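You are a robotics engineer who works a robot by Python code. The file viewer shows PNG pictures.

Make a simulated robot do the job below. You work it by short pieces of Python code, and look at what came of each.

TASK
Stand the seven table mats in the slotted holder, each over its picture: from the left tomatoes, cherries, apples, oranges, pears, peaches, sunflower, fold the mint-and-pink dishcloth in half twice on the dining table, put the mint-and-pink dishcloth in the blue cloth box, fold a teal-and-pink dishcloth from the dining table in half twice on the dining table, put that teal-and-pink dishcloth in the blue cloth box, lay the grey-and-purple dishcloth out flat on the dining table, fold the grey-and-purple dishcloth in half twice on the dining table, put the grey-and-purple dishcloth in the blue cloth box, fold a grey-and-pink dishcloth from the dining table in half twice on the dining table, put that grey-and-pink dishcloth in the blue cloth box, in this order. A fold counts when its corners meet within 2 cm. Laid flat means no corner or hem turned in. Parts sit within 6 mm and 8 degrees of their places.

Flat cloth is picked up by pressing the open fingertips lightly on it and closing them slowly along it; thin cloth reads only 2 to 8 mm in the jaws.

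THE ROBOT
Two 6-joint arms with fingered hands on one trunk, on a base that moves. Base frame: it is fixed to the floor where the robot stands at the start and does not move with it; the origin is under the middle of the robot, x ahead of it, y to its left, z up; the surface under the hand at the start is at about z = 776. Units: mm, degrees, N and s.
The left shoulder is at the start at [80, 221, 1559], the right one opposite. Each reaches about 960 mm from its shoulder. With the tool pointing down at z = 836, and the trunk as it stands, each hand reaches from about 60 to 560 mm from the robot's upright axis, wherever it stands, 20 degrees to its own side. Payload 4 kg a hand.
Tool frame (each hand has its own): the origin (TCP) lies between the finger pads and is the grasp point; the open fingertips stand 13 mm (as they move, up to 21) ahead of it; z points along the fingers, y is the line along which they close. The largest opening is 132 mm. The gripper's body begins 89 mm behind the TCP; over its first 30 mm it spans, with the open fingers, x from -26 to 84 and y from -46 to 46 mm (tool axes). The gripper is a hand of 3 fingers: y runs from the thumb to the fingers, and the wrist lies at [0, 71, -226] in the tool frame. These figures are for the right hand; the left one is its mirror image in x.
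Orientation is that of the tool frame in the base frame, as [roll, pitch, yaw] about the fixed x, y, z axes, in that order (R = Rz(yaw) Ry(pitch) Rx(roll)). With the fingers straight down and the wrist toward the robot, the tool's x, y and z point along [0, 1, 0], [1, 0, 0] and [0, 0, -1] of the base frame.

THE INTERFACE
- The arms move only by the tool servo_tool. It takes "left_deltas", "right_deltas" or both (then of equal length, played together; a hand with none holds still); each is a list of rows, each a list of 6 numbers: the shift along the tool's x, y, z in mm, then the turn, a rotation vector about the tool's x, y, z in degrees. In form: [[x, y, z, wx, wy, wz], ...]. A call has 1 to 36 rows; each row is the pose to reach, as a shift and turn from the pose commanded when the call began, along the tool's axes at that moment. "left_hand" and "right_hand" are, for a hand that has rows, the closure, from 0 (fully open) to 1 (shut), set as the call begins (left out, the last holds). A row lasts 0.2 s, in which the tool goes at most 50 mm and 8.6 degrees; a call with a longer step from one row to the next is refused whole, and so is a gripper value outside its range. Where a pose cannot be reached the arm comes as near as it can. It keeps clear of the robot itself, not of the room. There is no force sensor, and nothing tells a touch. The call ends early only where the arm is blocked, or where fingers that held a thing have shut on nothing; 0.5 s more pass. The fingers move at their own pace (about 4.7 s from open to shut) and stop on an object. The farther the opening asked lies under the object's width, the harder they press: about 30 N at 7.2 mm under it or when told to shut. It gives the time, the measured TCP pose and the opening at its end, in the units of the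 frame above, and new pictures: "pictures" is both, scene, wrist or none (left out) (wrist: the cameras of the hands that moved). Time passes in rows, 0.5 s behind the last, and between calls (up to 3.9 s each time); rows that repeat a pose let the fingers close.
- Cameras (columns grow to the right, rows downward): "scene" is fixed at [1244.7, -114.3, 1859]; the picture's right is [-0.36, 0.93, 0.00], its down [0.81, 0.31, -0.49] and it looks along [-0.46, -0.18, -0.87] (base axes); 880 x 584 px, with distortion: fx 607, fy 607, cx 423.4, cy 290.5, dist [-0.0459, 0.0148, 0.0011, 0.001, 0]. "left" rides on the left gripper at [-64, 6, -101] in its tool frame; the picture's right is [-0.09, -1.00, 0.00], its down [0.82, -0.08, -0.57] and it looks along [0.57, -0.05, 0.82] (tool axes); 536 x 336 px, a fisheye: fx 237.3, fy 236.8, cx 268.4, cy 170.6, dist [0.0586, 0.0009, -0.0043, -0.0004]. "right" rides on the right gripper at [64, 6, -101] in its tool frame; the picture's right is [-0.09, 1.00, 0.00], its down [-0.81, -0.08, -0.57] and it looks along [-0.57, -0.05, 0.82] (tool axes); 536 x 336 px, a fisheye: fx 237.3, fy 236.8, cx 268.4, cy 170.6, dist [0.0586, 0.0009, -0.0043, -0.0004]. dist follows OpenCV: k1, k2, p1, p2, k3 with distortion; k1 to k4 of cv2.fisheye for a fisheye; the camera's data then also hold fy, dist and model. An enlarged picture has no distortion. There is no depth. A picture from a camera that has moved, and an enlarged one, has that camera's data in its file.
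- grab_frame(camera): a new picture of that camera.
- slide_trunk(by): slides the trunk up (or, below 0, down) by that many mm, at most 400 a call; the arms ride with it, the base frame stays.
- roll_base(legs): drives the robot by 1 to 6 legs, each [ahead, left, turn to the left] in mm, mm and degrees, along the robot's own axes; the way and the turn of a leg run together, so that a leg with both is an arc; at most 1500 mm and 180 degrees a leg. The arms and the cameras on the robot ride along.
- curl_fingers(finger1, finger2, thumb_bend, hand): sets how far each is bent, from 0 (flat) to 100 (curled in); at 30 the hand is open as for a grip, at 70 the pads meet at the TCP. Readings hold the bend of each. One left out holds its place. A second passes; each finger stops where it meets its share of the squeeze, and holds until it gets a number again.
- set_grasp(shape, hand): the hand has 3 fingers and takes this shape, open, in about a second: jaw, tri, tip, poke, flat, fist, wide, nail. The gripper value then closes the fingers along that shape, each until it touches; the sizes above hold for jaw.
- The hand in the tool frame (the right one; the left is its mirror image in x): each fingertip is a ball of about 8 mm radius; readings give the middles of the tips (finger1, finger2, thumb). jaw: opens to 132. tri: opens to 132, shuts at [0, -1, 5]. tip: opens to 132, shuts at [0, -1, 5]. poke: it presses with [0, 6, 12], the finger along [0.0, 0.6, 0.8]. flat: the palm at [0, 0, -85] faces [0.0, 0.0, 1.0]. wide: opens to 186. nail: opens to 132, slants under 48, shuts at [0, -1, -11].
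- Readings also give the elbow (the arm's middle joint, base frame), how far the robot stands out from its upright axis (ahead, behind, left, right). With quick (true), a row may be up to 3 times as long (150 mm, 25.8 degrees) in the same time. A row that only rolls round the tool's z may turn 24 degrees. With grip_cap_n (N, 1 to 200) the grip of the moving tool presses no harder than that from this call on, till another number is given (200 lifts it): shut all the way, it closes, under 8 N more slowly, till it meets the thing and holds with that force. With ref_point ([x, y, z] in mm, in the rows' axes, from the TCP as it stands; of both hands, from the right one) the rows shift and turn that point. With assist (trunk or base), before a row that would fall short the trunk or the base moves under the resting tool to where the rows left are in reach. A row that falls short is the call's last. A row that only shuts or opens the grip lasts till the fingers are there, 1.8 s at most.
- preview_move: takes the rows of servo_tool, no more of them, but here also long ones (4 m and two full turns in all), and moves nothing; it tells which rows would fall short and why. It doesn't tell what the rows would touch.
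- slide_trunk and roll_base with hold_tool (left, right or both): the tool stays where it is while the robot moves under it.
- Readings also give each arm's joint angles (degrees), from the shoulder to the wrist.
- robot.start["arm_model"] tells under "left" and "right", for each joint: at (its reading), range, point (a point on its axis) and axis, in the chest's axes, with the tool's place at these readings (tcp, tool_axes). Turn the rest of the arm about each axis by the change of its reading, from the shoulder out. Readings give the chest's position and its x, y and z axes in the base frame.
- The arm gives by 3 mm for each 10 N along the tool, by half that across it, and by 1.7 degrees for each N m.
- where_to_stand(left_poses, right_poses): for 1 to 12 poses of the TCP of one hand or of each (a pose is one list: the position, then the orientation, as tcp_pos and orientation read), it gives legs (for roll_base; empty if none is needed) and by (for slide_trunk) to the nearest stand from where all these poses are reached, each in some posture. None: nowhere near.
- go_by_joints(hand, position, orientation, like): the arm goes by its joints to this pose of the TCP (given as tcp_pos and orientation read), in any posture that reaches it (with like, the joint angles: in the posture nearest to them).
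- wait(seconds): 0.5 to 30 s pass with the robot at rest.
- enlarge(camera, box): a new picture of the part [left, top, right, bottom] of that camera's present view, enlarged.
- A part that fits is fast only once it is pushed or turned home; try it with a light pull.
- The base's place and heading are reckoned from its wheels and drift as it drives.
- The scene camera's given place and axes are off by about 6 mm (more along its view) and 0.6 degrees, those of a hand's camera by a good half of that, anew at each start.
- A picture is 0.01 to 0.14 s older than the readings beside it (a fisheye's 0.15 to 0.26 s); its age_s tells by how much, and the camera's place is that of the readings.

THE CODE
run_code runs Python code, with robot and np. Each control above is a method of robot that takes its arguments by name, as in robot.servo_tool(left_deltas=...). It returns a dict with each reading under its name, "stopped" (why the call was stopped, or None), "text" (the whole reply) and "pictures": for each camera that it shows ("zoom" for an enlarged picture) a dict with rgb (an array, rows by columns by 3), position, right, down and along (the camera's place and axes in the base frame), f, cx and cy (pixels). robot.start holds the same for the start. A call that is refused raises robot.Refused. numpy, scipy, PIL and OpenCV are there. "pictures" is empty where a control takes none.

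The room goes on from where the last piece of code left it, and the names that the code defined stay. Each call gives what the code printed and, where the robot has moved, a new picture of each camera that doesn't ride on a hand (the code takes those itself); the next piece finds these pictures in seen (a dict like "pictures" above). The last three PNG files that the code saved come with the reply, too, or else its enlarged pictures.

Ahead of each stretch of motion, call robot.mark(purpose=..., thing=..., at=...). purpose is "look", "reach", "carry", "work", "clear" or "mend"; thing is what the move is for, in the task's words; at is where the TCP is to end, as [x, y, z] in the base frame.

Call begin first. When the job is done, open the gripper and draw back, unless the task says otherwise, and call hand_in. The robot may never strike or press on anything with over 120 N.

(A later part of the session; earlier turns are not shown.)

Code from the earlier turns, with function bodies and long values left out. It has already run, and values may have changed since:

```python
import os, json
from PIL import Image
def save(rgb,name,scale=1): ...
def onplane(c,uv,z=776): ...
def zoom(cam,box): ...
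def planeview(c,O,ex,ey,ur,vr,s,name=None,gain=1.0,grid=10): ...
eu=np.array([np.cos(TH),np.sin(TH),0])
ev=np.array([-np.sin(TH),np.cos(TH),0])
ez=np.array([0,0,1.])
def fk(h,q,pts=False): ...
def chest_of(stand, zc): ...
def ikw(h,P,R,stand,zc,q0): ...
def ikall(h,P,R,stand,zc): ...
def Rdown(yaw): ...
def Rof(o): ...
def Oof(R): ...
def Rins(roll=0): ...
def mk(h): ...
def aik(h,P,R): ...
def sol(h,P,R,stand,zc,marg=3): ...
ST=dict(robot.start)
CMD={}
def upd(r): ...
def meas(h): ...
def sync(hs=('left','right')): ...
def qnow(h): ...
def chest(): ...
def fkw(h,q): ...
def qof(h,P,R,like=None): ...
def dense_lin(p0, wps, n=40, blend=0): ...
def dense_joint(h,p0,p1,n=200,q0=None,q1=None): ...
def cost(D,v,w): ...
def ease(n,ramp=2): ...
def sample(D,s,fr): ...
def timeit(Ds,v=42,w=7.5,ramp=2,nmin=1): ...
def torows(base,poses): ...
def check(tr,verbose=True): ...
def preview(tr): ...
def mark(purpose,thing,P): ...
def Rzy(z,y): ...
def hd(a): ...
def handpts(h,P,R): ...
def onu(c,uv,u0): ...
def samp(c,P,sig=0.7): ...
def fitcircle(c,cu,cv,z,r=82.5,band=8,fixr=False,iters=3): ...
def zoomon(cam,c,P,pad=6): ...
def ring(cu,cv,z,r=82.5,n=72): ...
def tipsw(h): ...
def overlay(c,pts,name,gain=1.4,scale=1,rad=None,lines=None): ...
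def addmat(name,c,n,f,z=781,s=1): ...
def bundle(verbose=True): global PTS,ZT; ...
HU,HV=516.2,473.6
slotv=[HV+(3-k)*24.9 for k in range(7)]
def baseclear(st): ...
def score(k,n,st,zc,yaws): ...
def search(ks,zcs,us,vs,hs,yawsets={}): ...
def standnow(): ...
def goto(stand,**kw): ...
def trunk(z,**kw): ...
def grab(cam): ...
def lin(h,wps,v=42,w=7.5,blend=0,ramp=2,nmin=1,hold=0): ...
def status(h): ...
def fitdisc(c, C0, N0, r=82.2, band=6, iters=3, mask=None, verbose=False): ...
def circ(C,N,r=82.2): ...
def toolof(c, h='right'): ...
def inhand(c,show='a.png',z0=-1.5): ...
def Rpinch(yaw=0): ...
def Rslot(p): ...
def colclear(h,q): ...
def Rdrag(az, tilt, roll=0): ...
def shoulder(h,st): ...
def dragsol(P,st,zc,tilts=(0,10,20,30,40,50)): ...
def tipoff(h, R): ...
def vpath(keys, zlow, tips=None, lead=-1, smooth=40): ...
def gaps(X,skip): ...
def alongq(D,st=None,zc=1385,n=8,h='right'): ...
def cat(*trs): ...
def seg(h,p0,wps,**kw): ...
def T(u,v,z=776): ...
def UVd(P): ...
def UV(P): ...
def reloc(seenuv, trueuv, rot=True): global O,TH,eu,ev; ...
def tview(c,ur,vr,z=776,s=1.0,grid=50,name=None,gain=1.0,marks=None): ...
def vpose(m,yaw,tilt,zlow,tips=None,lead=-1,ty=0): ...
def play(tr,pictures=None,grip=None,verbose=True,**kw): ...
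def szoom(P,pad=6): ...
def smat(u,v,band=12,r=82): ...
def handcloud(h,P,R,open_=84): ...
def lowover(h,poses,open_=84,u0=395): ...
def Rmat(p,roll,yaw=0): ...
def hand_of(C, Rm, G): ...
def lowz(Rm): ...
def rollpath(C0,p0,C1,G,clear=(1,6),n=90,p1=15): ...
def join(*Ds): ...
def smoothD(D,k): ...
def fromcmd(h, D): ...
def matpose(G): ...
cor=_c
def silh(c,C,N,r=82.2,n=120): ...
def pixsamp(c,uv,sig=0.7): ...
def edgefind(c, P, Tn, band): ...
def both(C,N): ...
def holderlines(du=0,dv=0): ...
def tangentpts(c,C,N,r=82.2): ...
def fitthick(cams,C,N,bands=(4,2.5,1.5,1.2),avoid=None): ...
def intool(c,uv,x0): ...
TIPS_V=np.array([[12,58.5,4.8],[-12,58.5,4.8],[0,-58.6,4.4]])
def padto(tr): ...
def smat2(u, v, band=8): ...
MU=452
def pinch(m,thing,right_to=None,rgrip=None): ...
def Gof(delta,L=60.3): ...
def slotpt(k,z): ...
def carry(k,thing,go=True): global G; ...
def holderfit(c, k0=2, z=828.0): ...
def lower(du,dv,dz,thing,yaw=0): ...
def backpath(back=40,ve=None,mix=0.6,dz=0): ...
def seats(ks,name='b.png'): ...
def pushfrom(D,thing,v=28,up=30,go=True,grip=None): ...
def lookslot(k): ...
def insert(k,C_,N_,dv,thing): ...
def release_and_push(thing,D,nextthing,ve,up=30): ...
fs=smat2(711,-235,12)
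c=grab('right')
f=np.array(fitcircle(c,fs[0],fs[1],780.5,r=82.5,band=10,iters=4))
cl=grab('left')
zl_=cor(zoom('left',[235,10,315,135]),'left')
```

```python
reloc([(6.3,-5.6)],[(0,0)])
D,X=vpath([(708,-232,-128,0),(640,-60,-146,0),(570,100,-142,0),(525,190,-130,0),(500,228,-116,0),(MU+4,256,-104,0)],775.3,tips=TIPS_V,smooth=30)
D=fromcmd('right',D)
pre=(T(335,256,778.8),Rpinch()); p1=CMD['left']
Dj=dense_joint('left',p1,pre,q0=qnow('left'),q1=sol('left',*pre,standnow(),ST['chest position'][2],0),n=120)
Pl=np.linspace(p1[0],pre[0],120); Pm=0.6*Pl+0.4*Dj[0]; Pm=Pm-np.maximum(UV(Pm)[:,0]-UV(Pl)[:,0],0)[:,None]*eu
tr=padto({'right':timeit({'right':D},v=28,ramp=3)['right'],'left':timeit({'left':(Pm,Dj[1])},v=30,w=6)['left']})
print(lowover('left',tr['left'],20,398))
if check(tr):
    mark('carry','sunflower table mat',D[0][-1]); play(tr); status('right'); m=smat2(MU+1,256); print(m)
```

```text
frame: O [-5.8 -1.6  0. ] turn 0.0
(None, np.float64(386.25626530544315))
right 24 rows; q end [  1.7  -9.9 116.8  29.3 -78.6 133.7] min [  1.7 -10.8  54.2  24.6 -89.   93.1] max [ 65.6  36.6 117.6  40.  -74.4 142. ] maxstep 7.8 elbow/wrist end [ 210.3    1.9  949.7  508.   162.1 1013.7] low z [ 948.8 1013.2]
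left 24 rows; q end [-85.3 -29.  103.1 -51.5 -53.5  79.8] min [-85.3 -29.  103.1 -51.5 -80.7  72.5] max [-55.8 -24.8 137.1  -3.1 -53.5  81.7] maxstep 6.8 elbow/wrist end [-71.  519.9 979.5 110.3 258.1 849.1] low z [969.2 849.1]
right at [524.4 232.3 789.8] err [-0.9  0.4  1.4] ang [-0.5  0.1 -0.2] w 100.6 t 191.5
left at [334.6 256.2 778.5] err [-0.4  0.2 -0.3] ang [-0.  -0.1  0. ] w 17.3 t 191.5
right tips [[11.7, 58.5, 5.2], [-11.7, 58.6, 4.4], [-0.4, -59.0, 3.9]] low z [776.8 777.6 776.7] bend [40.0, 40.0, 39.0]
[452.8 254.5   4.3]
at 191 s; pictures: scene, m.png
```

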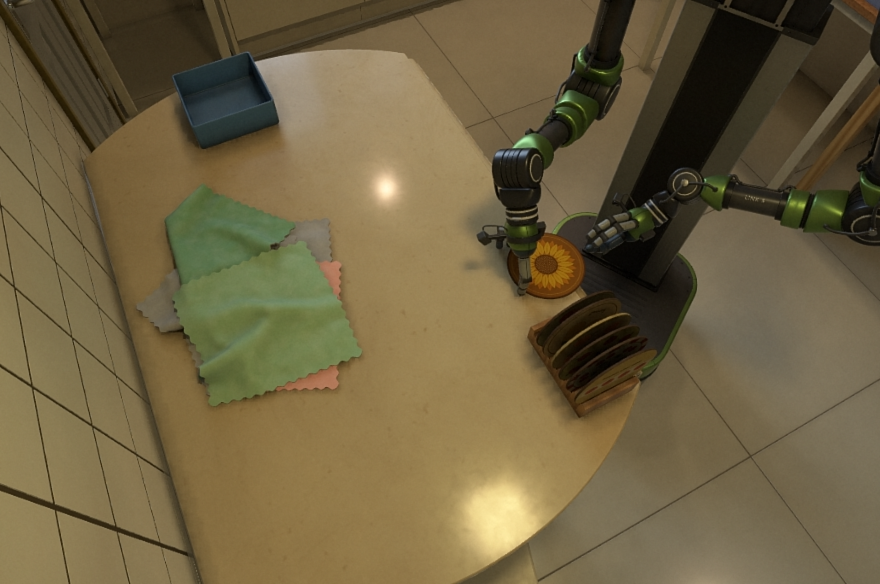

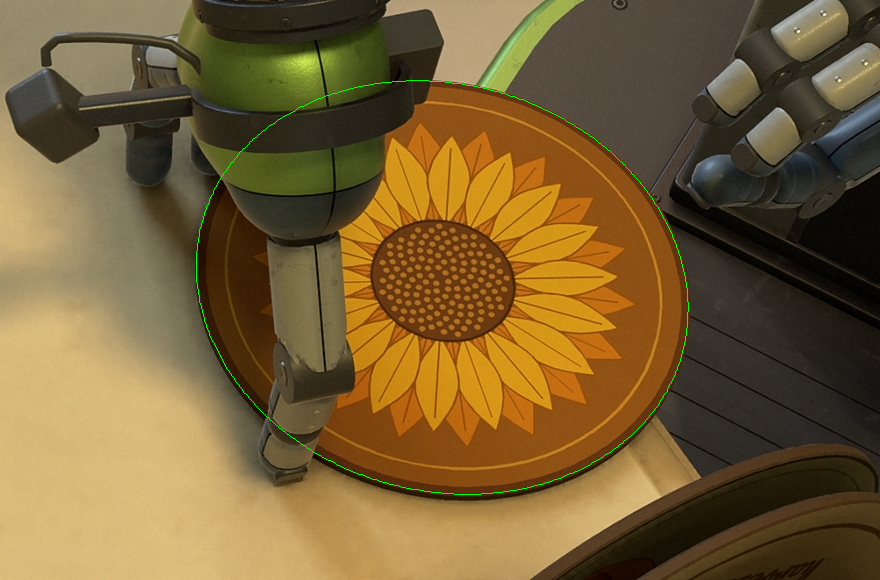

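```python
LOFF=np.array([-1.0,0.0,3.0])
pinch(m,'sunflower table mat',[(T(660,110,880),Rdown(-95))])
if ST['left_fingertips'][0][1]>6.0 and ST['left_gripper_width']<5:
    tr=carry(6,'sunflower table mat')
```

```text
left at [387.7 254.5 778.9] err [0.5 0.  0.1] ang [-0.1 -0.1 -0. ] w 3.1 t 195.2
right at [659.5 110.2 880. ] err [-0.5  0.2  0. ] ang [ 0.1 -0.1  0.1] w 100.3 t 195.2
left tips [[-11.5, 7.3, 4.1], [11.7, 6.3, 5.2], [-0.1, -7.7, 3.5]] low z [778.2 777.2 762.2] bend [71.0, 70.0, 69.0]
left 21 rows; q end [-21.5 -22.7 134.7  44.5 -61.6  59.9] min [-73.3 -26.1 102.2 -45.7 -61.6  59.9] max [-21.5 -22.  135.6  44.5 -41.3  83.7] maxstep 8.1 elbow/wrist end [ -94.5  381.8  964.7  233.   430.5 1058.7] low z [963.6 859.3]
rim over holder 836.8 column 64
left at [439.4 398.3 949.2] err [-0.4  0.4  0.4] ang [ 0.1 -0.1 -0.1] w 3.6 t 199.6
at 200 s; pictures: scene
```

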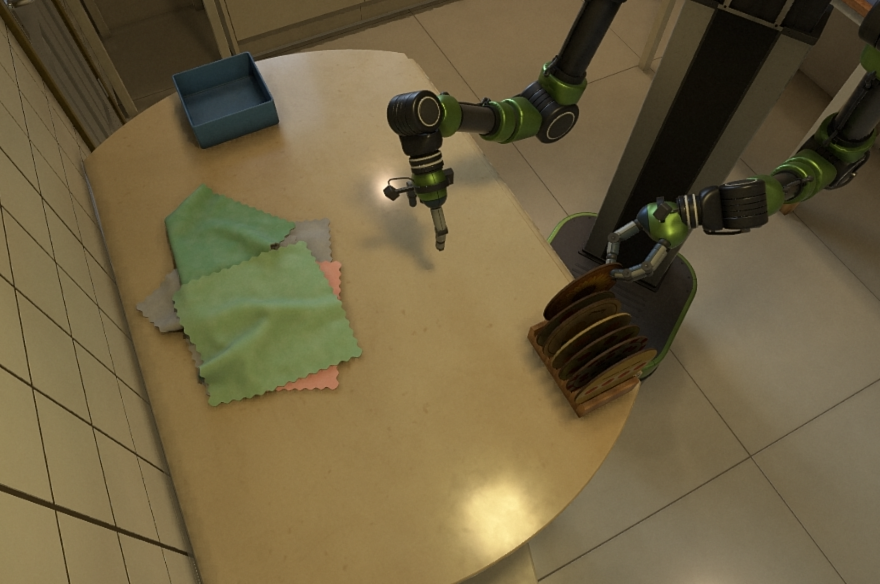

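```python
C_,N_=lookslot(6)
```

```text
pred [495.5 399.2 919.5] left fit [497.6 399.3 913.9] [-0.1 89.2 -0.8] 0.85 slot 398.9
at 200 s; pictures: c.png
```

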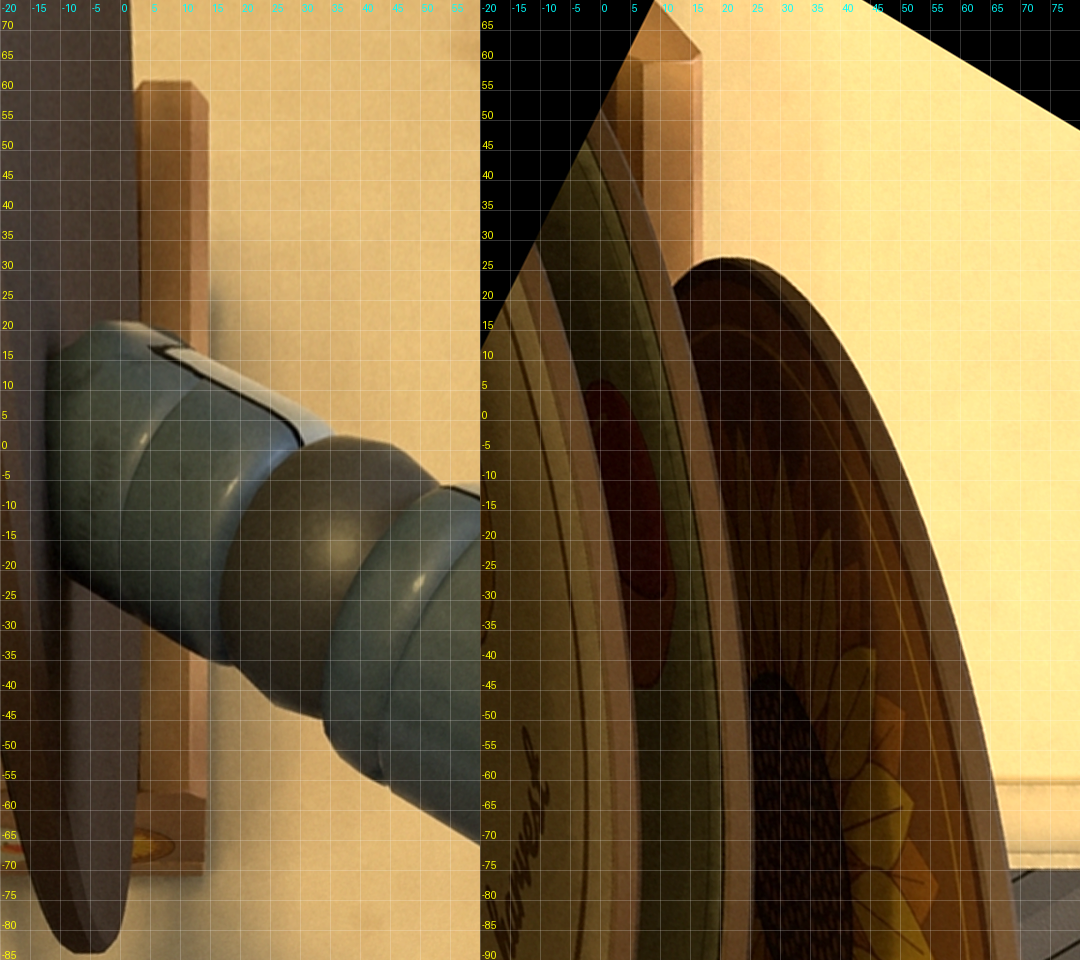

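```python
if insert(6,C_,N_,2.6,'sunflower table mat'):
    t=backpath(ve=256); full=t['left']
    P,R=CMD['left']; p0=full[0]; p1=(P-42*R[:,2]-2*ev,R); p2=(T(385,345,925),full[6][1])
    t=timeit({'left':smoothD(dense_lin(p0,[p1,p2]),5)},v=35); t['left']=[p0,p0]+t['left']
    if check(t):
        mark('clear','sunflower table mat',p2[0]); play(t,grip={'left':0.88})
seats([0,1,2,3,4,5,6]);
```

```text
left at [440.3 400.9 924.1] err [-0.2  0.4 -0.1] ang [-0.1 -0.1 -0.1] w 3.6 t 201.3
after lowering [498.  401.2 889.7] [-0.1 88.8 -1.2] 0.76
back path: lowest past the leaf 867.3137429437321 furthest 406.0 column 55
left 8 rows; q end [-42.8 -26.6 140.2  15.8 -68.8  73.3] min [-42.8 -29.1 131.3  15.8 -68.8  56.1] max [-21.4 -23.7 140.2  46.4 -58.6  73.3] maxstep 10.3 elbow/wrist end [-116.5  427.8  973.   203.5  354.6 1076. ] low z [ 966.7 1034.5]
left at [384.8 345.7 925.3] err [-0.2  0.7  0.3] ang [ 0.  -0.2  0.1] w 17.0 t 203.3
at 203 s; pictures: scene, b.png
```

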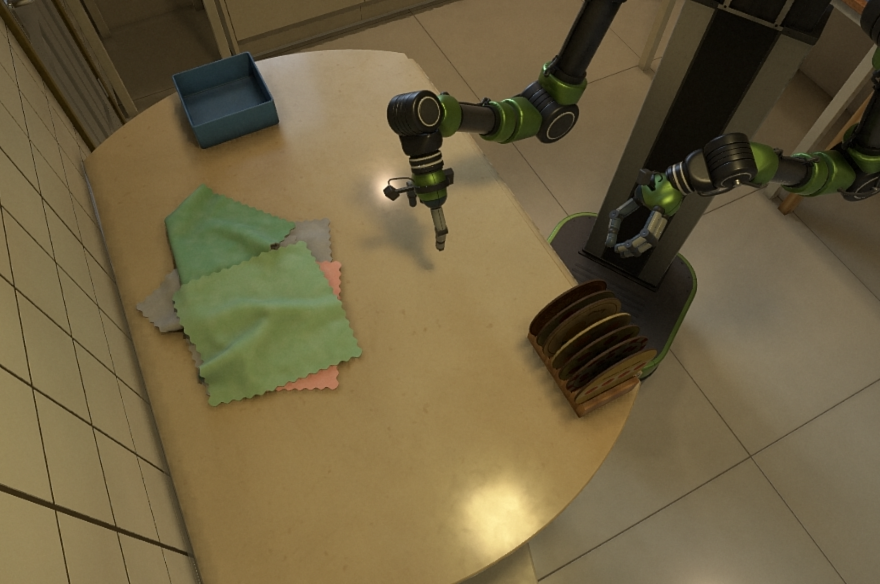

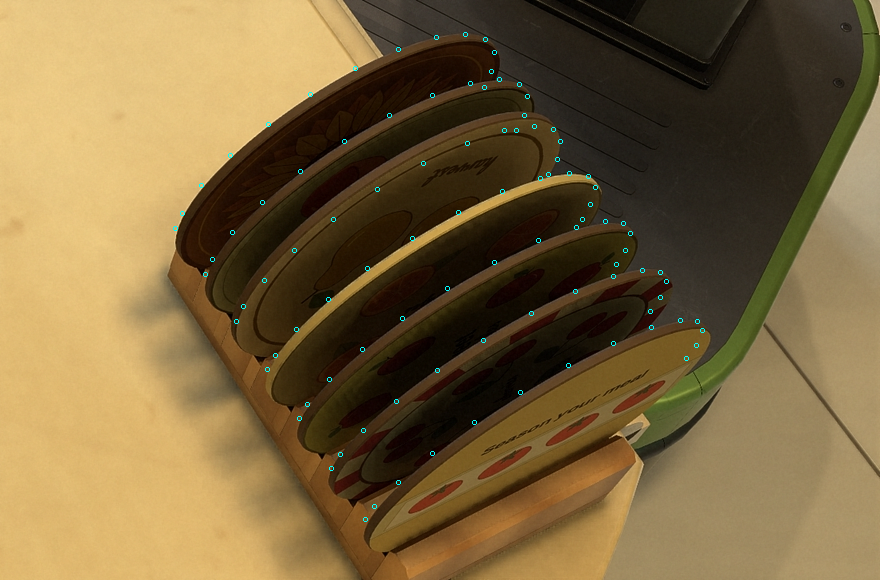

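```python
def smap(ur,vr,z=778,s=2,name='a.png',gain=1.5,grid=50,marks=None):
    c=szoom(np.array([T(a,b,z) for a in ur for b in vr]),2); tview(c,ur,vr,z=z,s=s,grid=grid,name=name,gain=gain,marks=marks); return c
zp0=smap((790,1290),(-320,350),s=1.8)
smap((820,1000),(-110,90),s=5,name='b.png',grid=20); smap((830,1010),(130,330),s=5,name='c.png',grid=20);
```

```text
at 203 s; pictures: a.png, b.png, c.png
```

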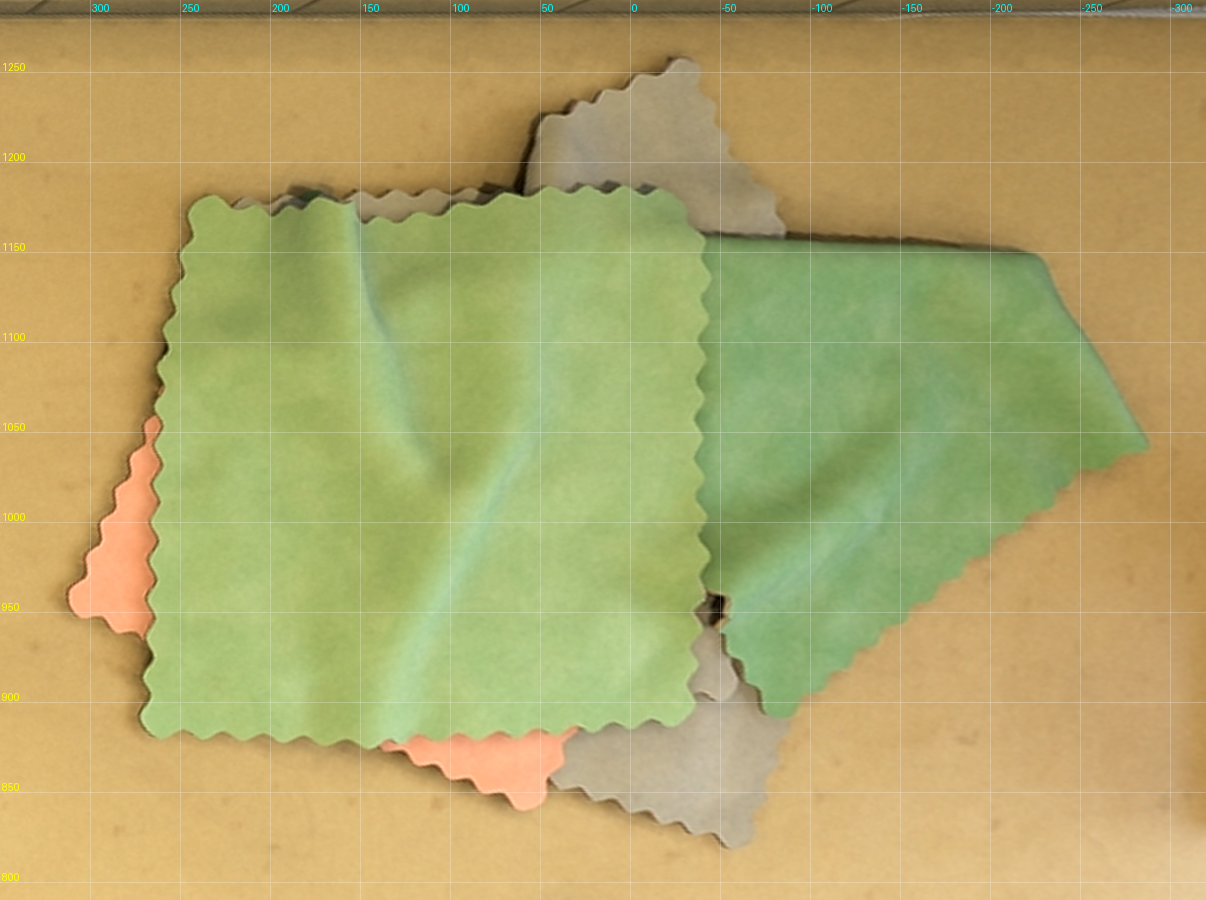

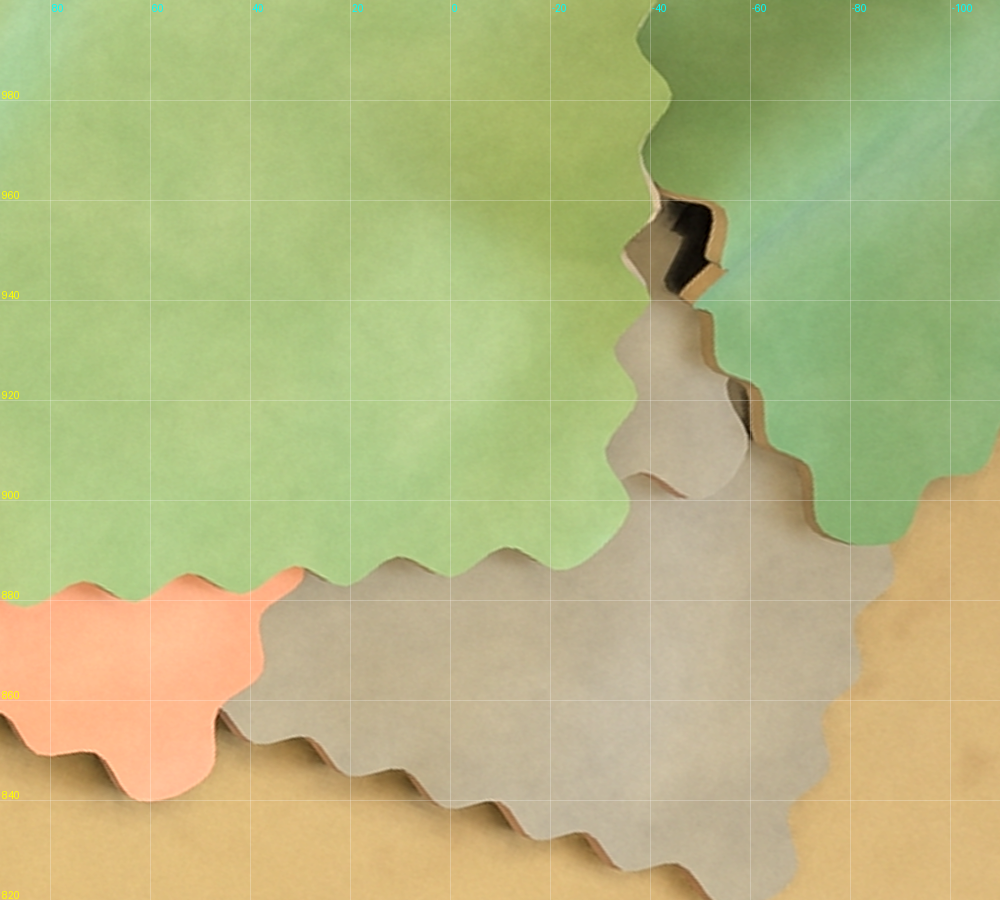

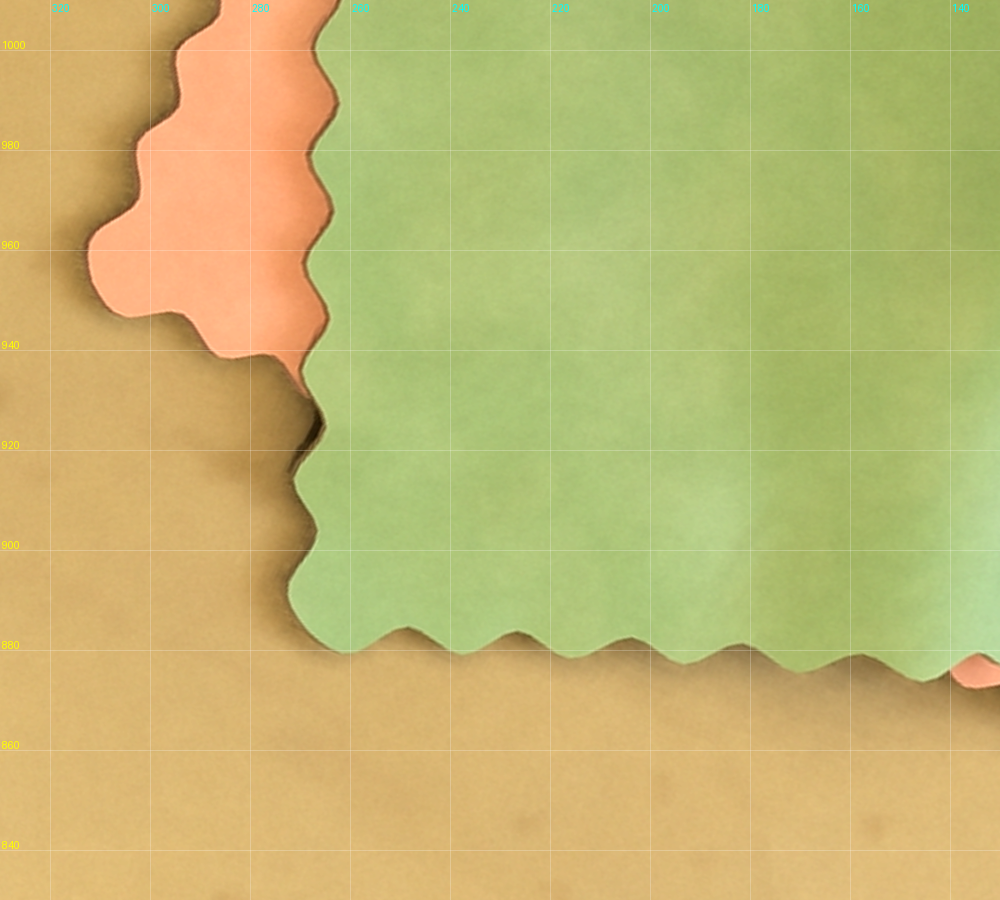

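```python
stD=(270,-20,0); print(baseclear(stD))
for zc in (1325,1385):
    print(zc,sol('left',T(899,230,790),Rdown(90),stD,zc),sol('right',T(910,5,795),Rdown(-90),stD,zc))
mark('reach','mint-and-pink dishcloth',T(910,5,850))
upd(robot.set_grasp(shape='jaw',hand='right'))
goto(stD); print(UV(meas('right')[0]),UV(meas('left')[0]))
```

```text
125.18175811634029
1325 [  10.1   29.6   66.    40.3 -100.8   85.9] [-17.1  35.2  57.3  38.6 -81.  104.8]
1385 [ 10.1  30.9  53.9  39.5 -92.5  78.9] [-17.1  37.7  42.8  40.5 -71.7  97. ]
stand [266.8 -19.5   0.1] stopped None t 206.9
[ 758.7 -368.4  879.8] [638.4 -26.7 925.4]
at 207 s; pictures: scene
```

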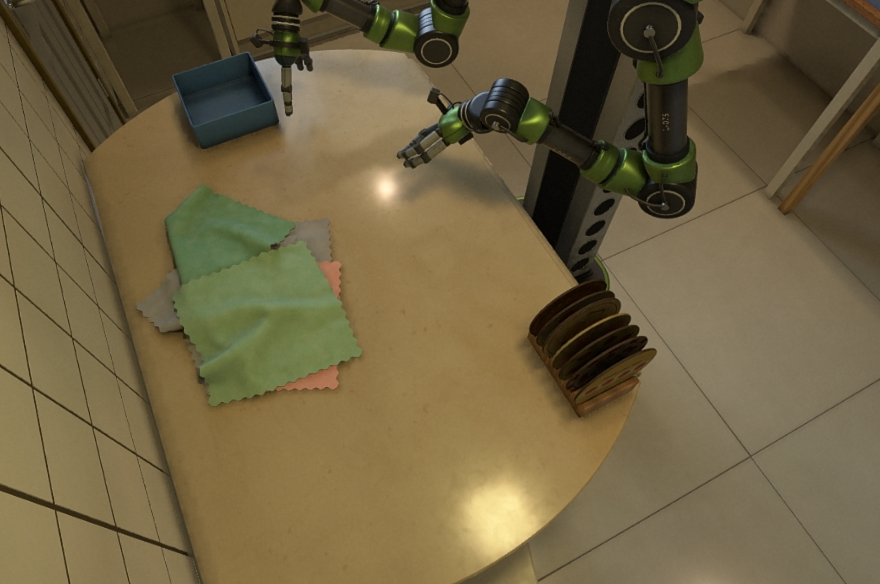

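```python
def armspheres(h,P,R,like=None,opening=40):
    q=qof(h,P,R,like)
    if q is None: return None,None
    c,Rc=chest(); pts=[c+Rc@p for p in fk(h,q,True)[2]]; S,E,W=pts[1],pts[2],pts[4]
    sp=[(S+(E-S)*t,62) for t in (0.5,0.75)]+[(E,72)]+[(E+(W-E)*t,r) for t,r in ((0.25,58),(0.5,42),(0.75,48))]+[(W,68)]
    s=1 if h=='right' else -1; o=opening/2+8
    for l,r in [((0,36,-182),42),((0,5,-125),46),((68*s,6,-103),20),((45*s,6,-103),12),((-38*s,6,-115),18),((0,max(38,o*0.6+28),-43),22),((0,-max(40,o*0.6+28),-42),14),((0,30,-75),24),((0,-25,-75),16),((0,o+12,-12),20),((0,-o-10,-10),11)]:
        sp.append((P+R@np.array(l,float),r))
    return [(UV(p),r) for p,r in sp],q
BOXES={'mats':((434,598),(380,566),(776,960)),'box':((815,1017),(-594,-392),(776,849))}
def boxdist(p,b): return np.linalg.norm([max(b[i][0]-p[i],0,p[i]-b[i][1]) for i in range(3)])
def clear(tr,skip=(),opening=40):
    out={}; like={h:qnow(h) for h in CMD}; n=len(next(iter(tr.values())))
    for i in range(n):
        sp={}
        for h in CMD:
            sp[h],q=armspheres(h,*(tr[h][i] if h in tr else CMD[h]),like[h],opening)
            if q is None: sp[h]=[]; continue
            like[h]=q; out['col '+h]=min(out.get('col '+h,1e9),colclear(h,q))
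            for k,b in BOXES.items():
                if k not in skip: out[k+' '+h]=min(out.get(k+' '+h,1e9),min(boxdist(p,b)-r for p,r in sp[h]))
            out['table '+h]=min([out.get('table '+h,1e9)]+[p[2]-r-776 for p,r in sp[h][:-2] if p[0]+r>402])
            out['wall '+h]=min([out.get('wall '+h,1e9)]+[1283-p[0]-r for p,r in sp[h]])
        if sp['left'] and sp['right']:
            out['arms']=min(out.get('arms',1e9),min(np.linalg.norm(a-b)-ra-rb for a,ra in sp['left'] for b,rb in sp['right']))
    print('clear:',{k:int(v) for k,v in out.items() if v<60}); return out
def free(h,p1,mix=0.6,q1=None,p0=None,n=150):
    p0=CMD[h] if p0 is None else p0; q0=qof(h,*p0)
    if q0 is None: q0=qnow(h)
    if q1 is None:
        c,Rc=chest(); s=aik(h,Rc.T@(p1[0]-c),Rc.T@p1[1]); q1=s[1] if s[1][4]<0 else s[0]
    Dj=dense_joint(h,p0,p1,q0=q0,q1=q1,n=n); Pl=np.linspace(p0[0],p1[0],n)
    Pm=mix*Pl+(1-mix)*Dj[0]; Pm[:,2]=np.maximum(Pm[:,2],Pl[:,2]); return Pm,Dj[1]
def gj(w): return 1-w/132
pL=(T(899,230,835),Rdown(90)); pR=(T(910,5,840),Rdown(-90))
tr=timeit({'left':free('left',pL),'right':free('right',pR)}); ok=check(tr); cl_=clear(tr); preview(tr)
```

```text
left 12 rows; q end [   9.8   30.4   72.3   41.4 -105.9   90.8] min [ -40.2  -25.    72.3   17.3 -106.6   73.3] max [  9.8  30.4 139.7  41.4 -71.5  91. ] maxstep 10.5 elbow/wrist end [ 562.   242.  1021.8  898.9  300.3 1060.5] low z [ 948.7 1060.5]
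right 12 rows; q end [-16.8  35.6  64.2  38.2 -86.8 109.1] min [ -16.8   11.    64.2   38.2 -107.   109.1] max [ 25.   35.6 109.   42.1 -86.8 116.7] maxstep 6.4 elbow/wrist end [ 581.3 -165.5 1043.7  910.   -66.2 1065.4] low z [ 965.2 1065.4]
clear: {'box right': 51}
every row is in reach
left fingertips at the last pose, as now bent (base frame): [[832.0, -436.0, 831.0], [814.0, -420.0, 831.0], [801.0, -452.0, 832.0]]
right fingertips at the last pose, as now bent (base frame): [[627.0, -676.0, 835.0], [609.0, -660.0, 835.0], [720.0, -557.0, 836.0]]
at 207 s; pictures: scene
```

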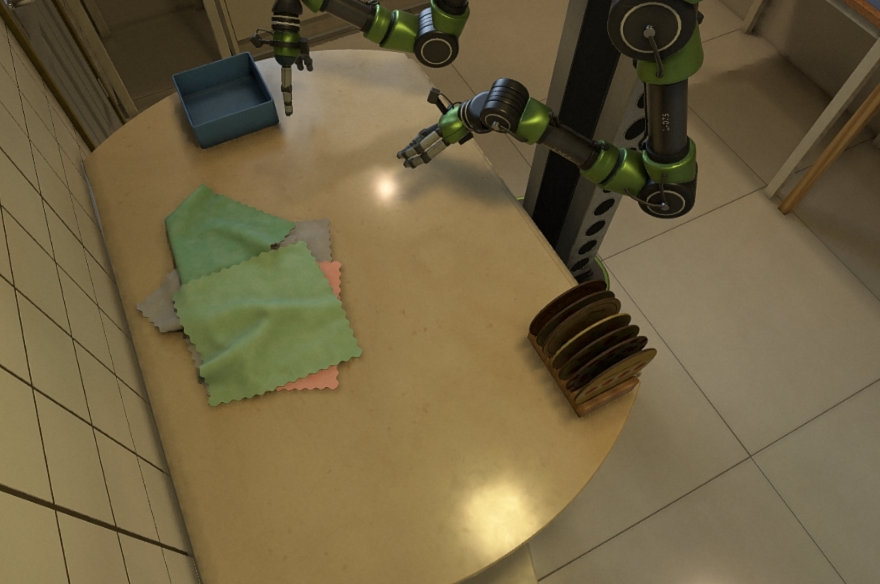

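```python
mark('reach','mint-and-pink dishcloth',T(910,5,795))
for h in tr: tr[h]+=[tr[h][-1]]
play(tr,grip={'left':gj(46),'right':gj(46)}); status('left'); status('right')
```

```text
left at [899.3 229.7 835. ] err [ 0.3 -0.3  0. ] ang [-0.2 -0.1  0.2] w 47.0 t 210.4
right at [910.5   4.6 840. ] err [ 0.5 -0.4  0. ] ang [ 0.2 -0.2  0.1] w 45.6 t 210.4
left tips [[-11.7, 31.4, 5.2], [12.3, 30.8, 5.5], [0.0, -32.6, 4.2]] low z [821.9 821.6 821.7] bend [56.0, 56.0, 56.0]
right tips [[12.2, 30.8, 4.9], [-12.5, 30.8, 4.9], [-0.4, -31.9, 3.7]] low z [826.9 827.  827.4] bend [56.0, 56.0, 56.0]
at 210 s; pictures: scene
```

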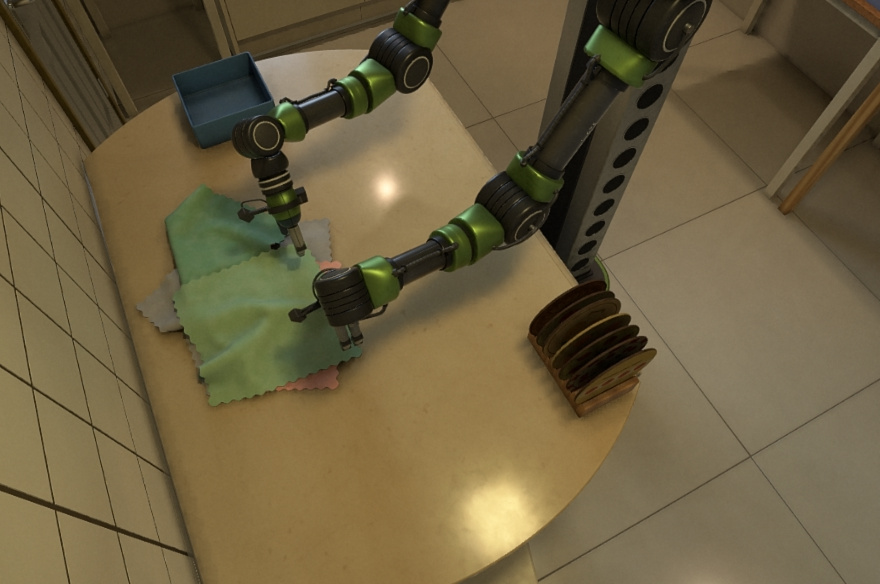

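```python
cl=grab('left'); cr_=grab('right')
a=tview(cl,(820,1000),(130,330),z=778,s=4,grid=20,name='a.png',gain=1.3,marks=UV(tipsw('left')))
b=tview(cr_,(820,1000),(-110,90),z=781,s=4,grid=20,name='b.png',gain=1.3,marks=UV(tipsw('right')))
save(np.hstack([np.array(Image.open('a.png')),np.array(Image.open('b.png'))]),'c.png'); os.remove('a.png'); os.remove('b.png')
save(np.hstack([cl['rgb'],cr_['rgb']]),'d.png',1.5)
```

```text
at 210 s; pictures: c.png, d.png
```

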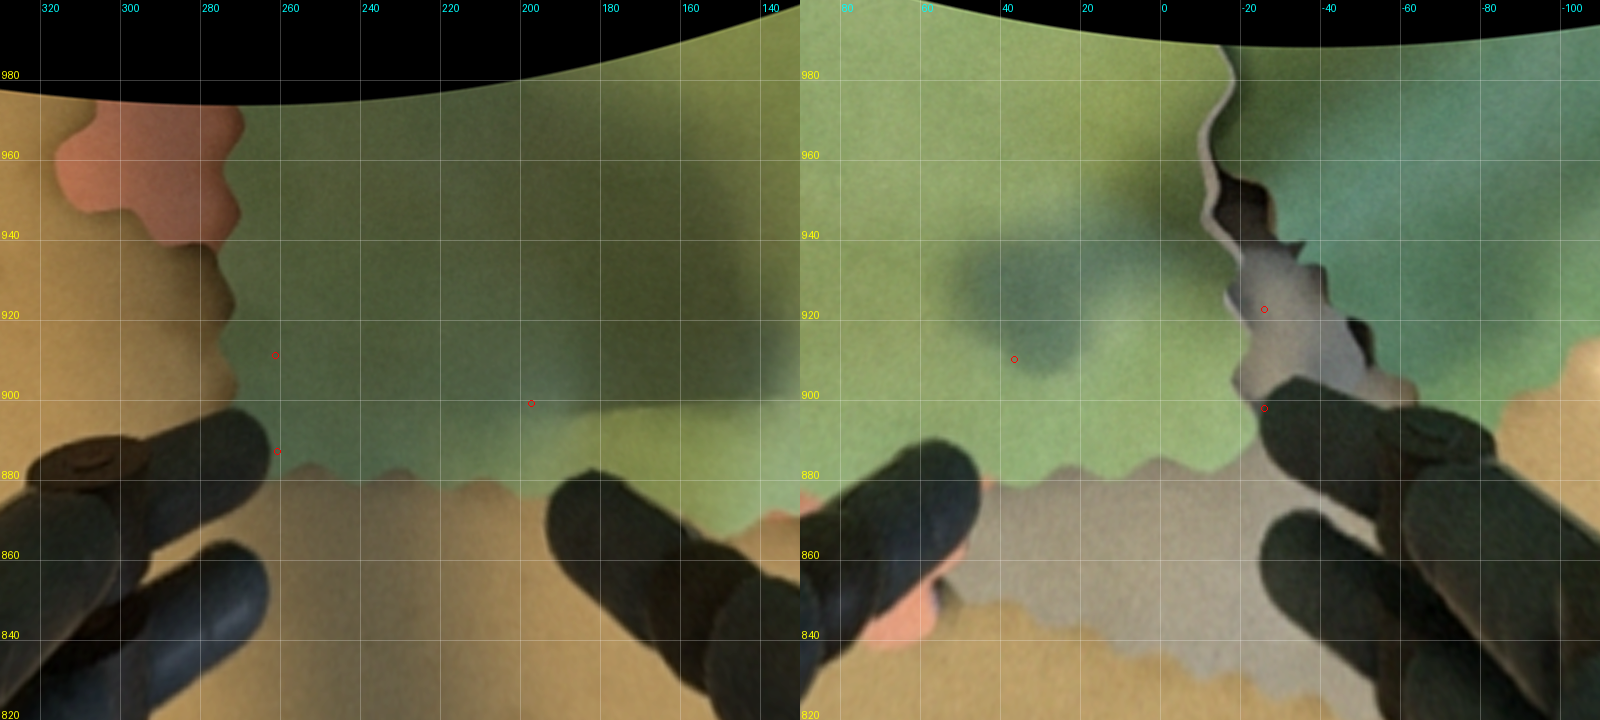

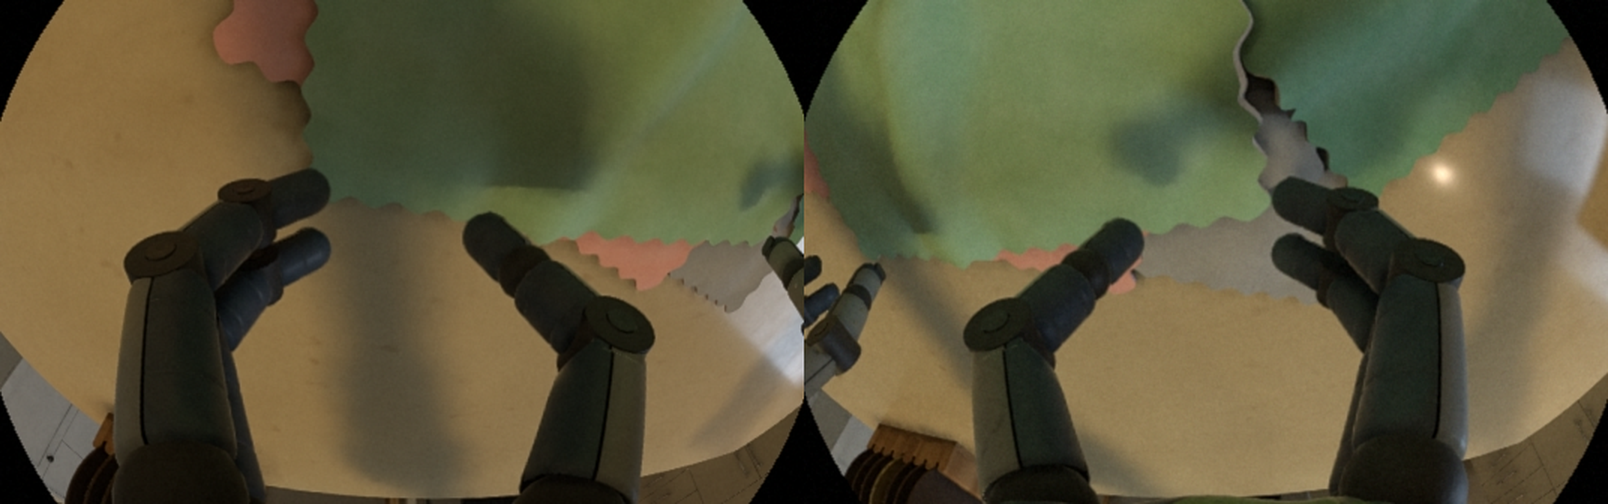

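```python
def both_lin(wl,wr,blend=0,**kw):
    Ds={}
    if wl is not None: Ds['left']=dense_lin(CMD['left'],wl,blend=blend)
    if wr is not None: Ds['right']=dense_lin(CMD['right'],wr,blend=blend)
    return timeit(Ds,**kw)
def handpics(name='d.png',gain=1.3,box=None):
    if box is None: a,b=grab('left'),grab('right'); s=1.5
    else: a,b=zoom('left',box),zoom('right',box); s=1.4
    save(np.clip(np.hstack([a['rgb'],b['rgb']])*gain,0,255),name,s)
tr=both_lin([(T(900,231,790.3),Rdown(90))],[(T(910,21,797.5),Rdown(-90))],v=14,ramp=2)
play(tr); status('left'); status('right'); handpics(box=[170,80,370,230])
```

```text
left at [900.3 229.4 793.9] err [ 0.3 -1.6  3.6] ang [ 0.1 -0.3  0.2] w 47.0 t 212.1
right at [910.6  19.4 798.9] err [ 0.6 -1.6  1.4] ang [-0.   0.3  0.1] w 45.6 t 212.1
left tips [[-11.7, 31.4, 5.2], [12.3, 30.8, 5.5], [0.2, -31.1, 3.1]] low z [780.7 780.3 781.9] bend [56.0, 56.0, 56.0]
right tips [[12.2, 30.8, 4.9], [-12.5, 30.8, 4.9], [-0.2, -31.7, 4.5]] low z [786.1 785.9 785.4] bend [56.0, 56.0, 56.0]
at 212 s; pictures: scene, d.png
```

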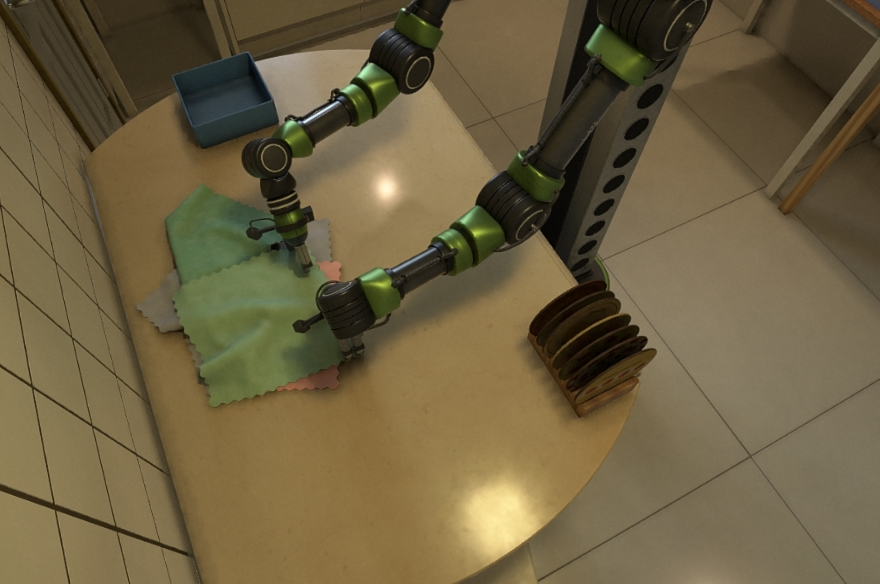

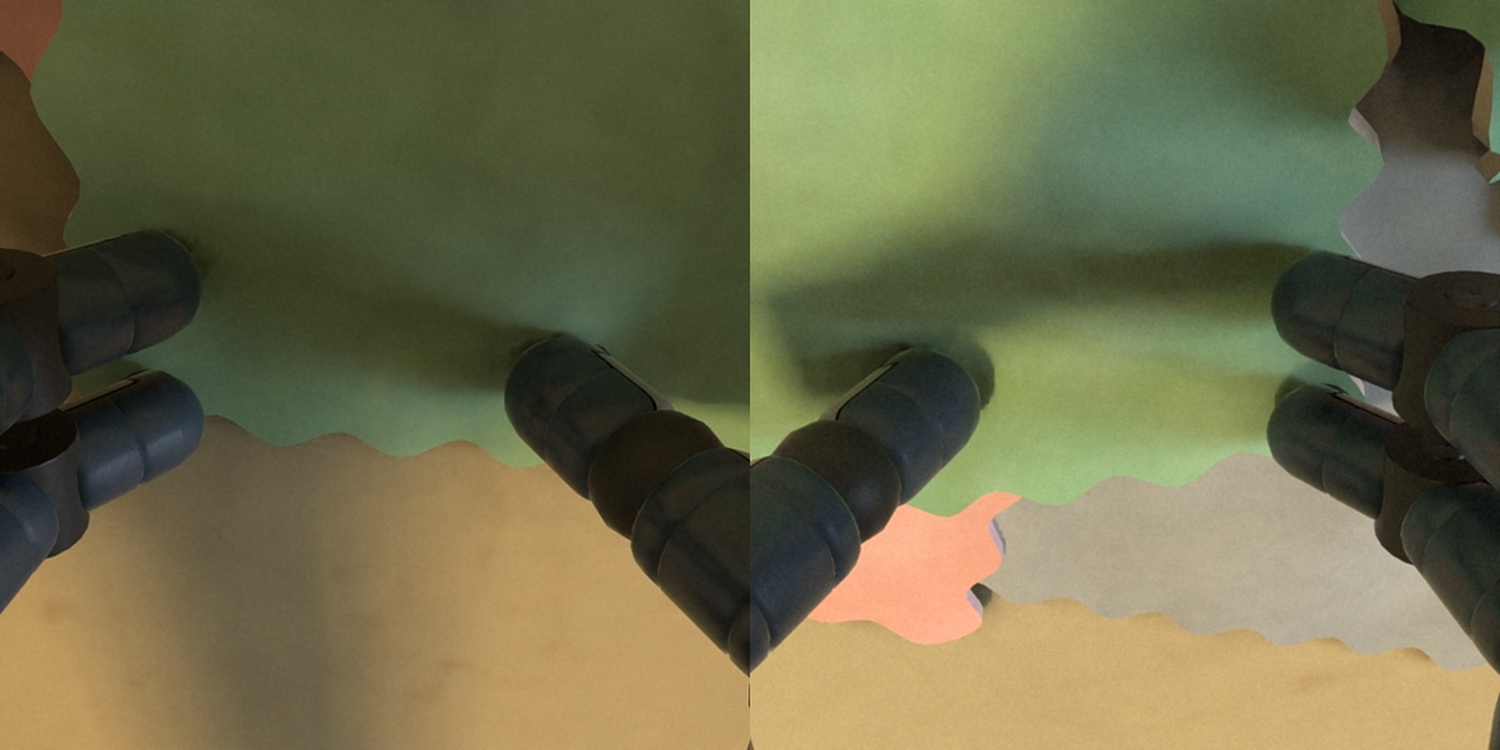

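```python
def hold(n,dl=None,dr=None,hs=('left','right')):
    d={'left':dl,'right':dr}
    return {h:[(CMD[h][0]+(0 if d[h] is None else d[h]),CMD[h][1])]*n for h in hs}
mark('reach','mint-and-pink dishcloth',CMD['right'][0])
play(hold(8,2*ez,0.5*ez),grip={'left':1,'right':1},grip_cap_n=6); status('left'); status('right'); handpics(box=[170,80,370,230])
```

```text
left at [900.6 230.4 794.8] err [ 0.6 -0.6  2.5] ang [ 0.1 -0.3  0.2] w 21.1 t 214.3
right at [910.7  20.3 799. ] err [ 0.7 -0.7  1. ] ang [ 0.   0.3 -0. ] w 10.8 t 214.3
left tips [[-12.2, 7.0, 6.1], [11.6, 6.5, 5.9], [0.1, -32.4, 4.7]] low z [780.8 780.8 781.2] bend [70.0, 70.0, 56.0]
right tips [[12.1, 7.1, 6.5], [-11.3, 1.9, 5.8], [0.1, -25.8, 3.4]] low z [784.6 785.1 786.6] bend [70.0, 72.0, 60.0]
at 214 s; pictures: scene, d.png
```

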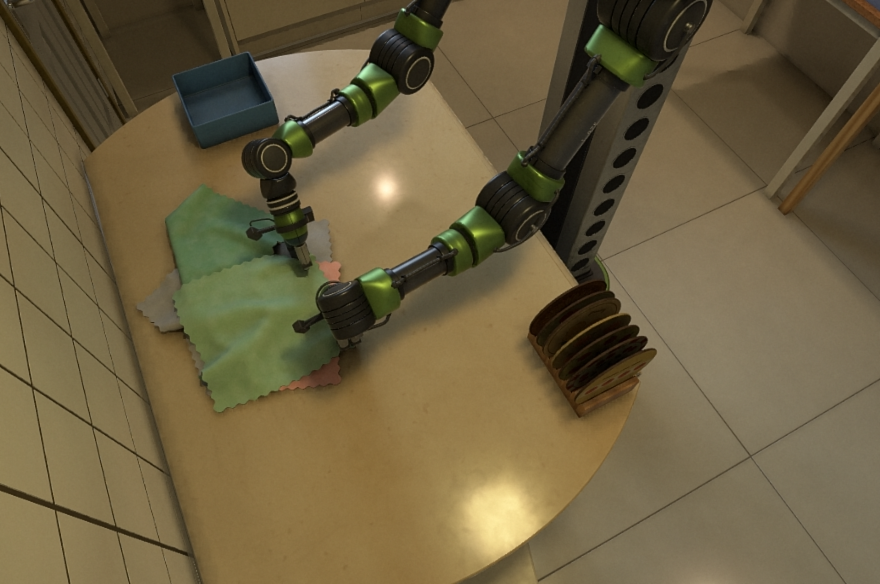

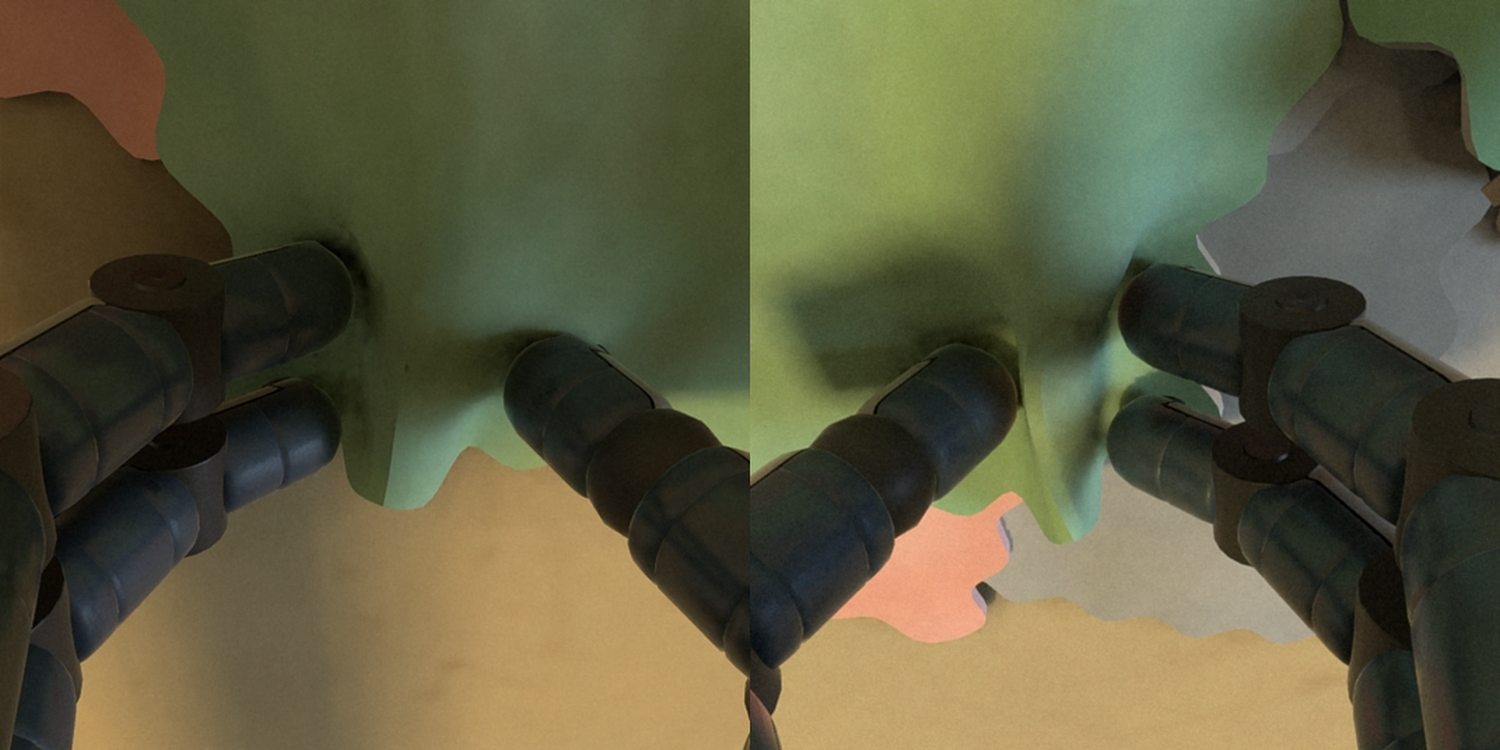

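```python
play(hold(5,1*ez,0.5*ez),grip={'left':1,'right':1},grip_cap_n=20); status('left'); status('right'); handpics(box=[170,80,370,230])
```

```text
left at [900.5 228.9 793.8] err [ 0.5 -2.1  0.5] ang [ 0.1 -0.2  0.2] w 8.9 t 216.6
right at [910.8  21.6 799.2] err [0.8 0.6 0.7] ang [ 0.2  0.2 -0. ] w 8.4 t 216.6
left tips [[-11.4, -7.7, 1.5], [11.6, -6.9, 2.1], [0.1, -22.1, 1.6]] low z [784.4 783.7 783.2] bend [76.0, 76.0, 60.0]
right tips [[12.6, -0.8, 3.5], [-12.7, -3.6, 2.9], [0.0, -20.9, 2.9]] low z [787.7 788.3 787.4] bend [74.0, 75.0, 61.0]
at 217 s; pictures: scene, d.png
```

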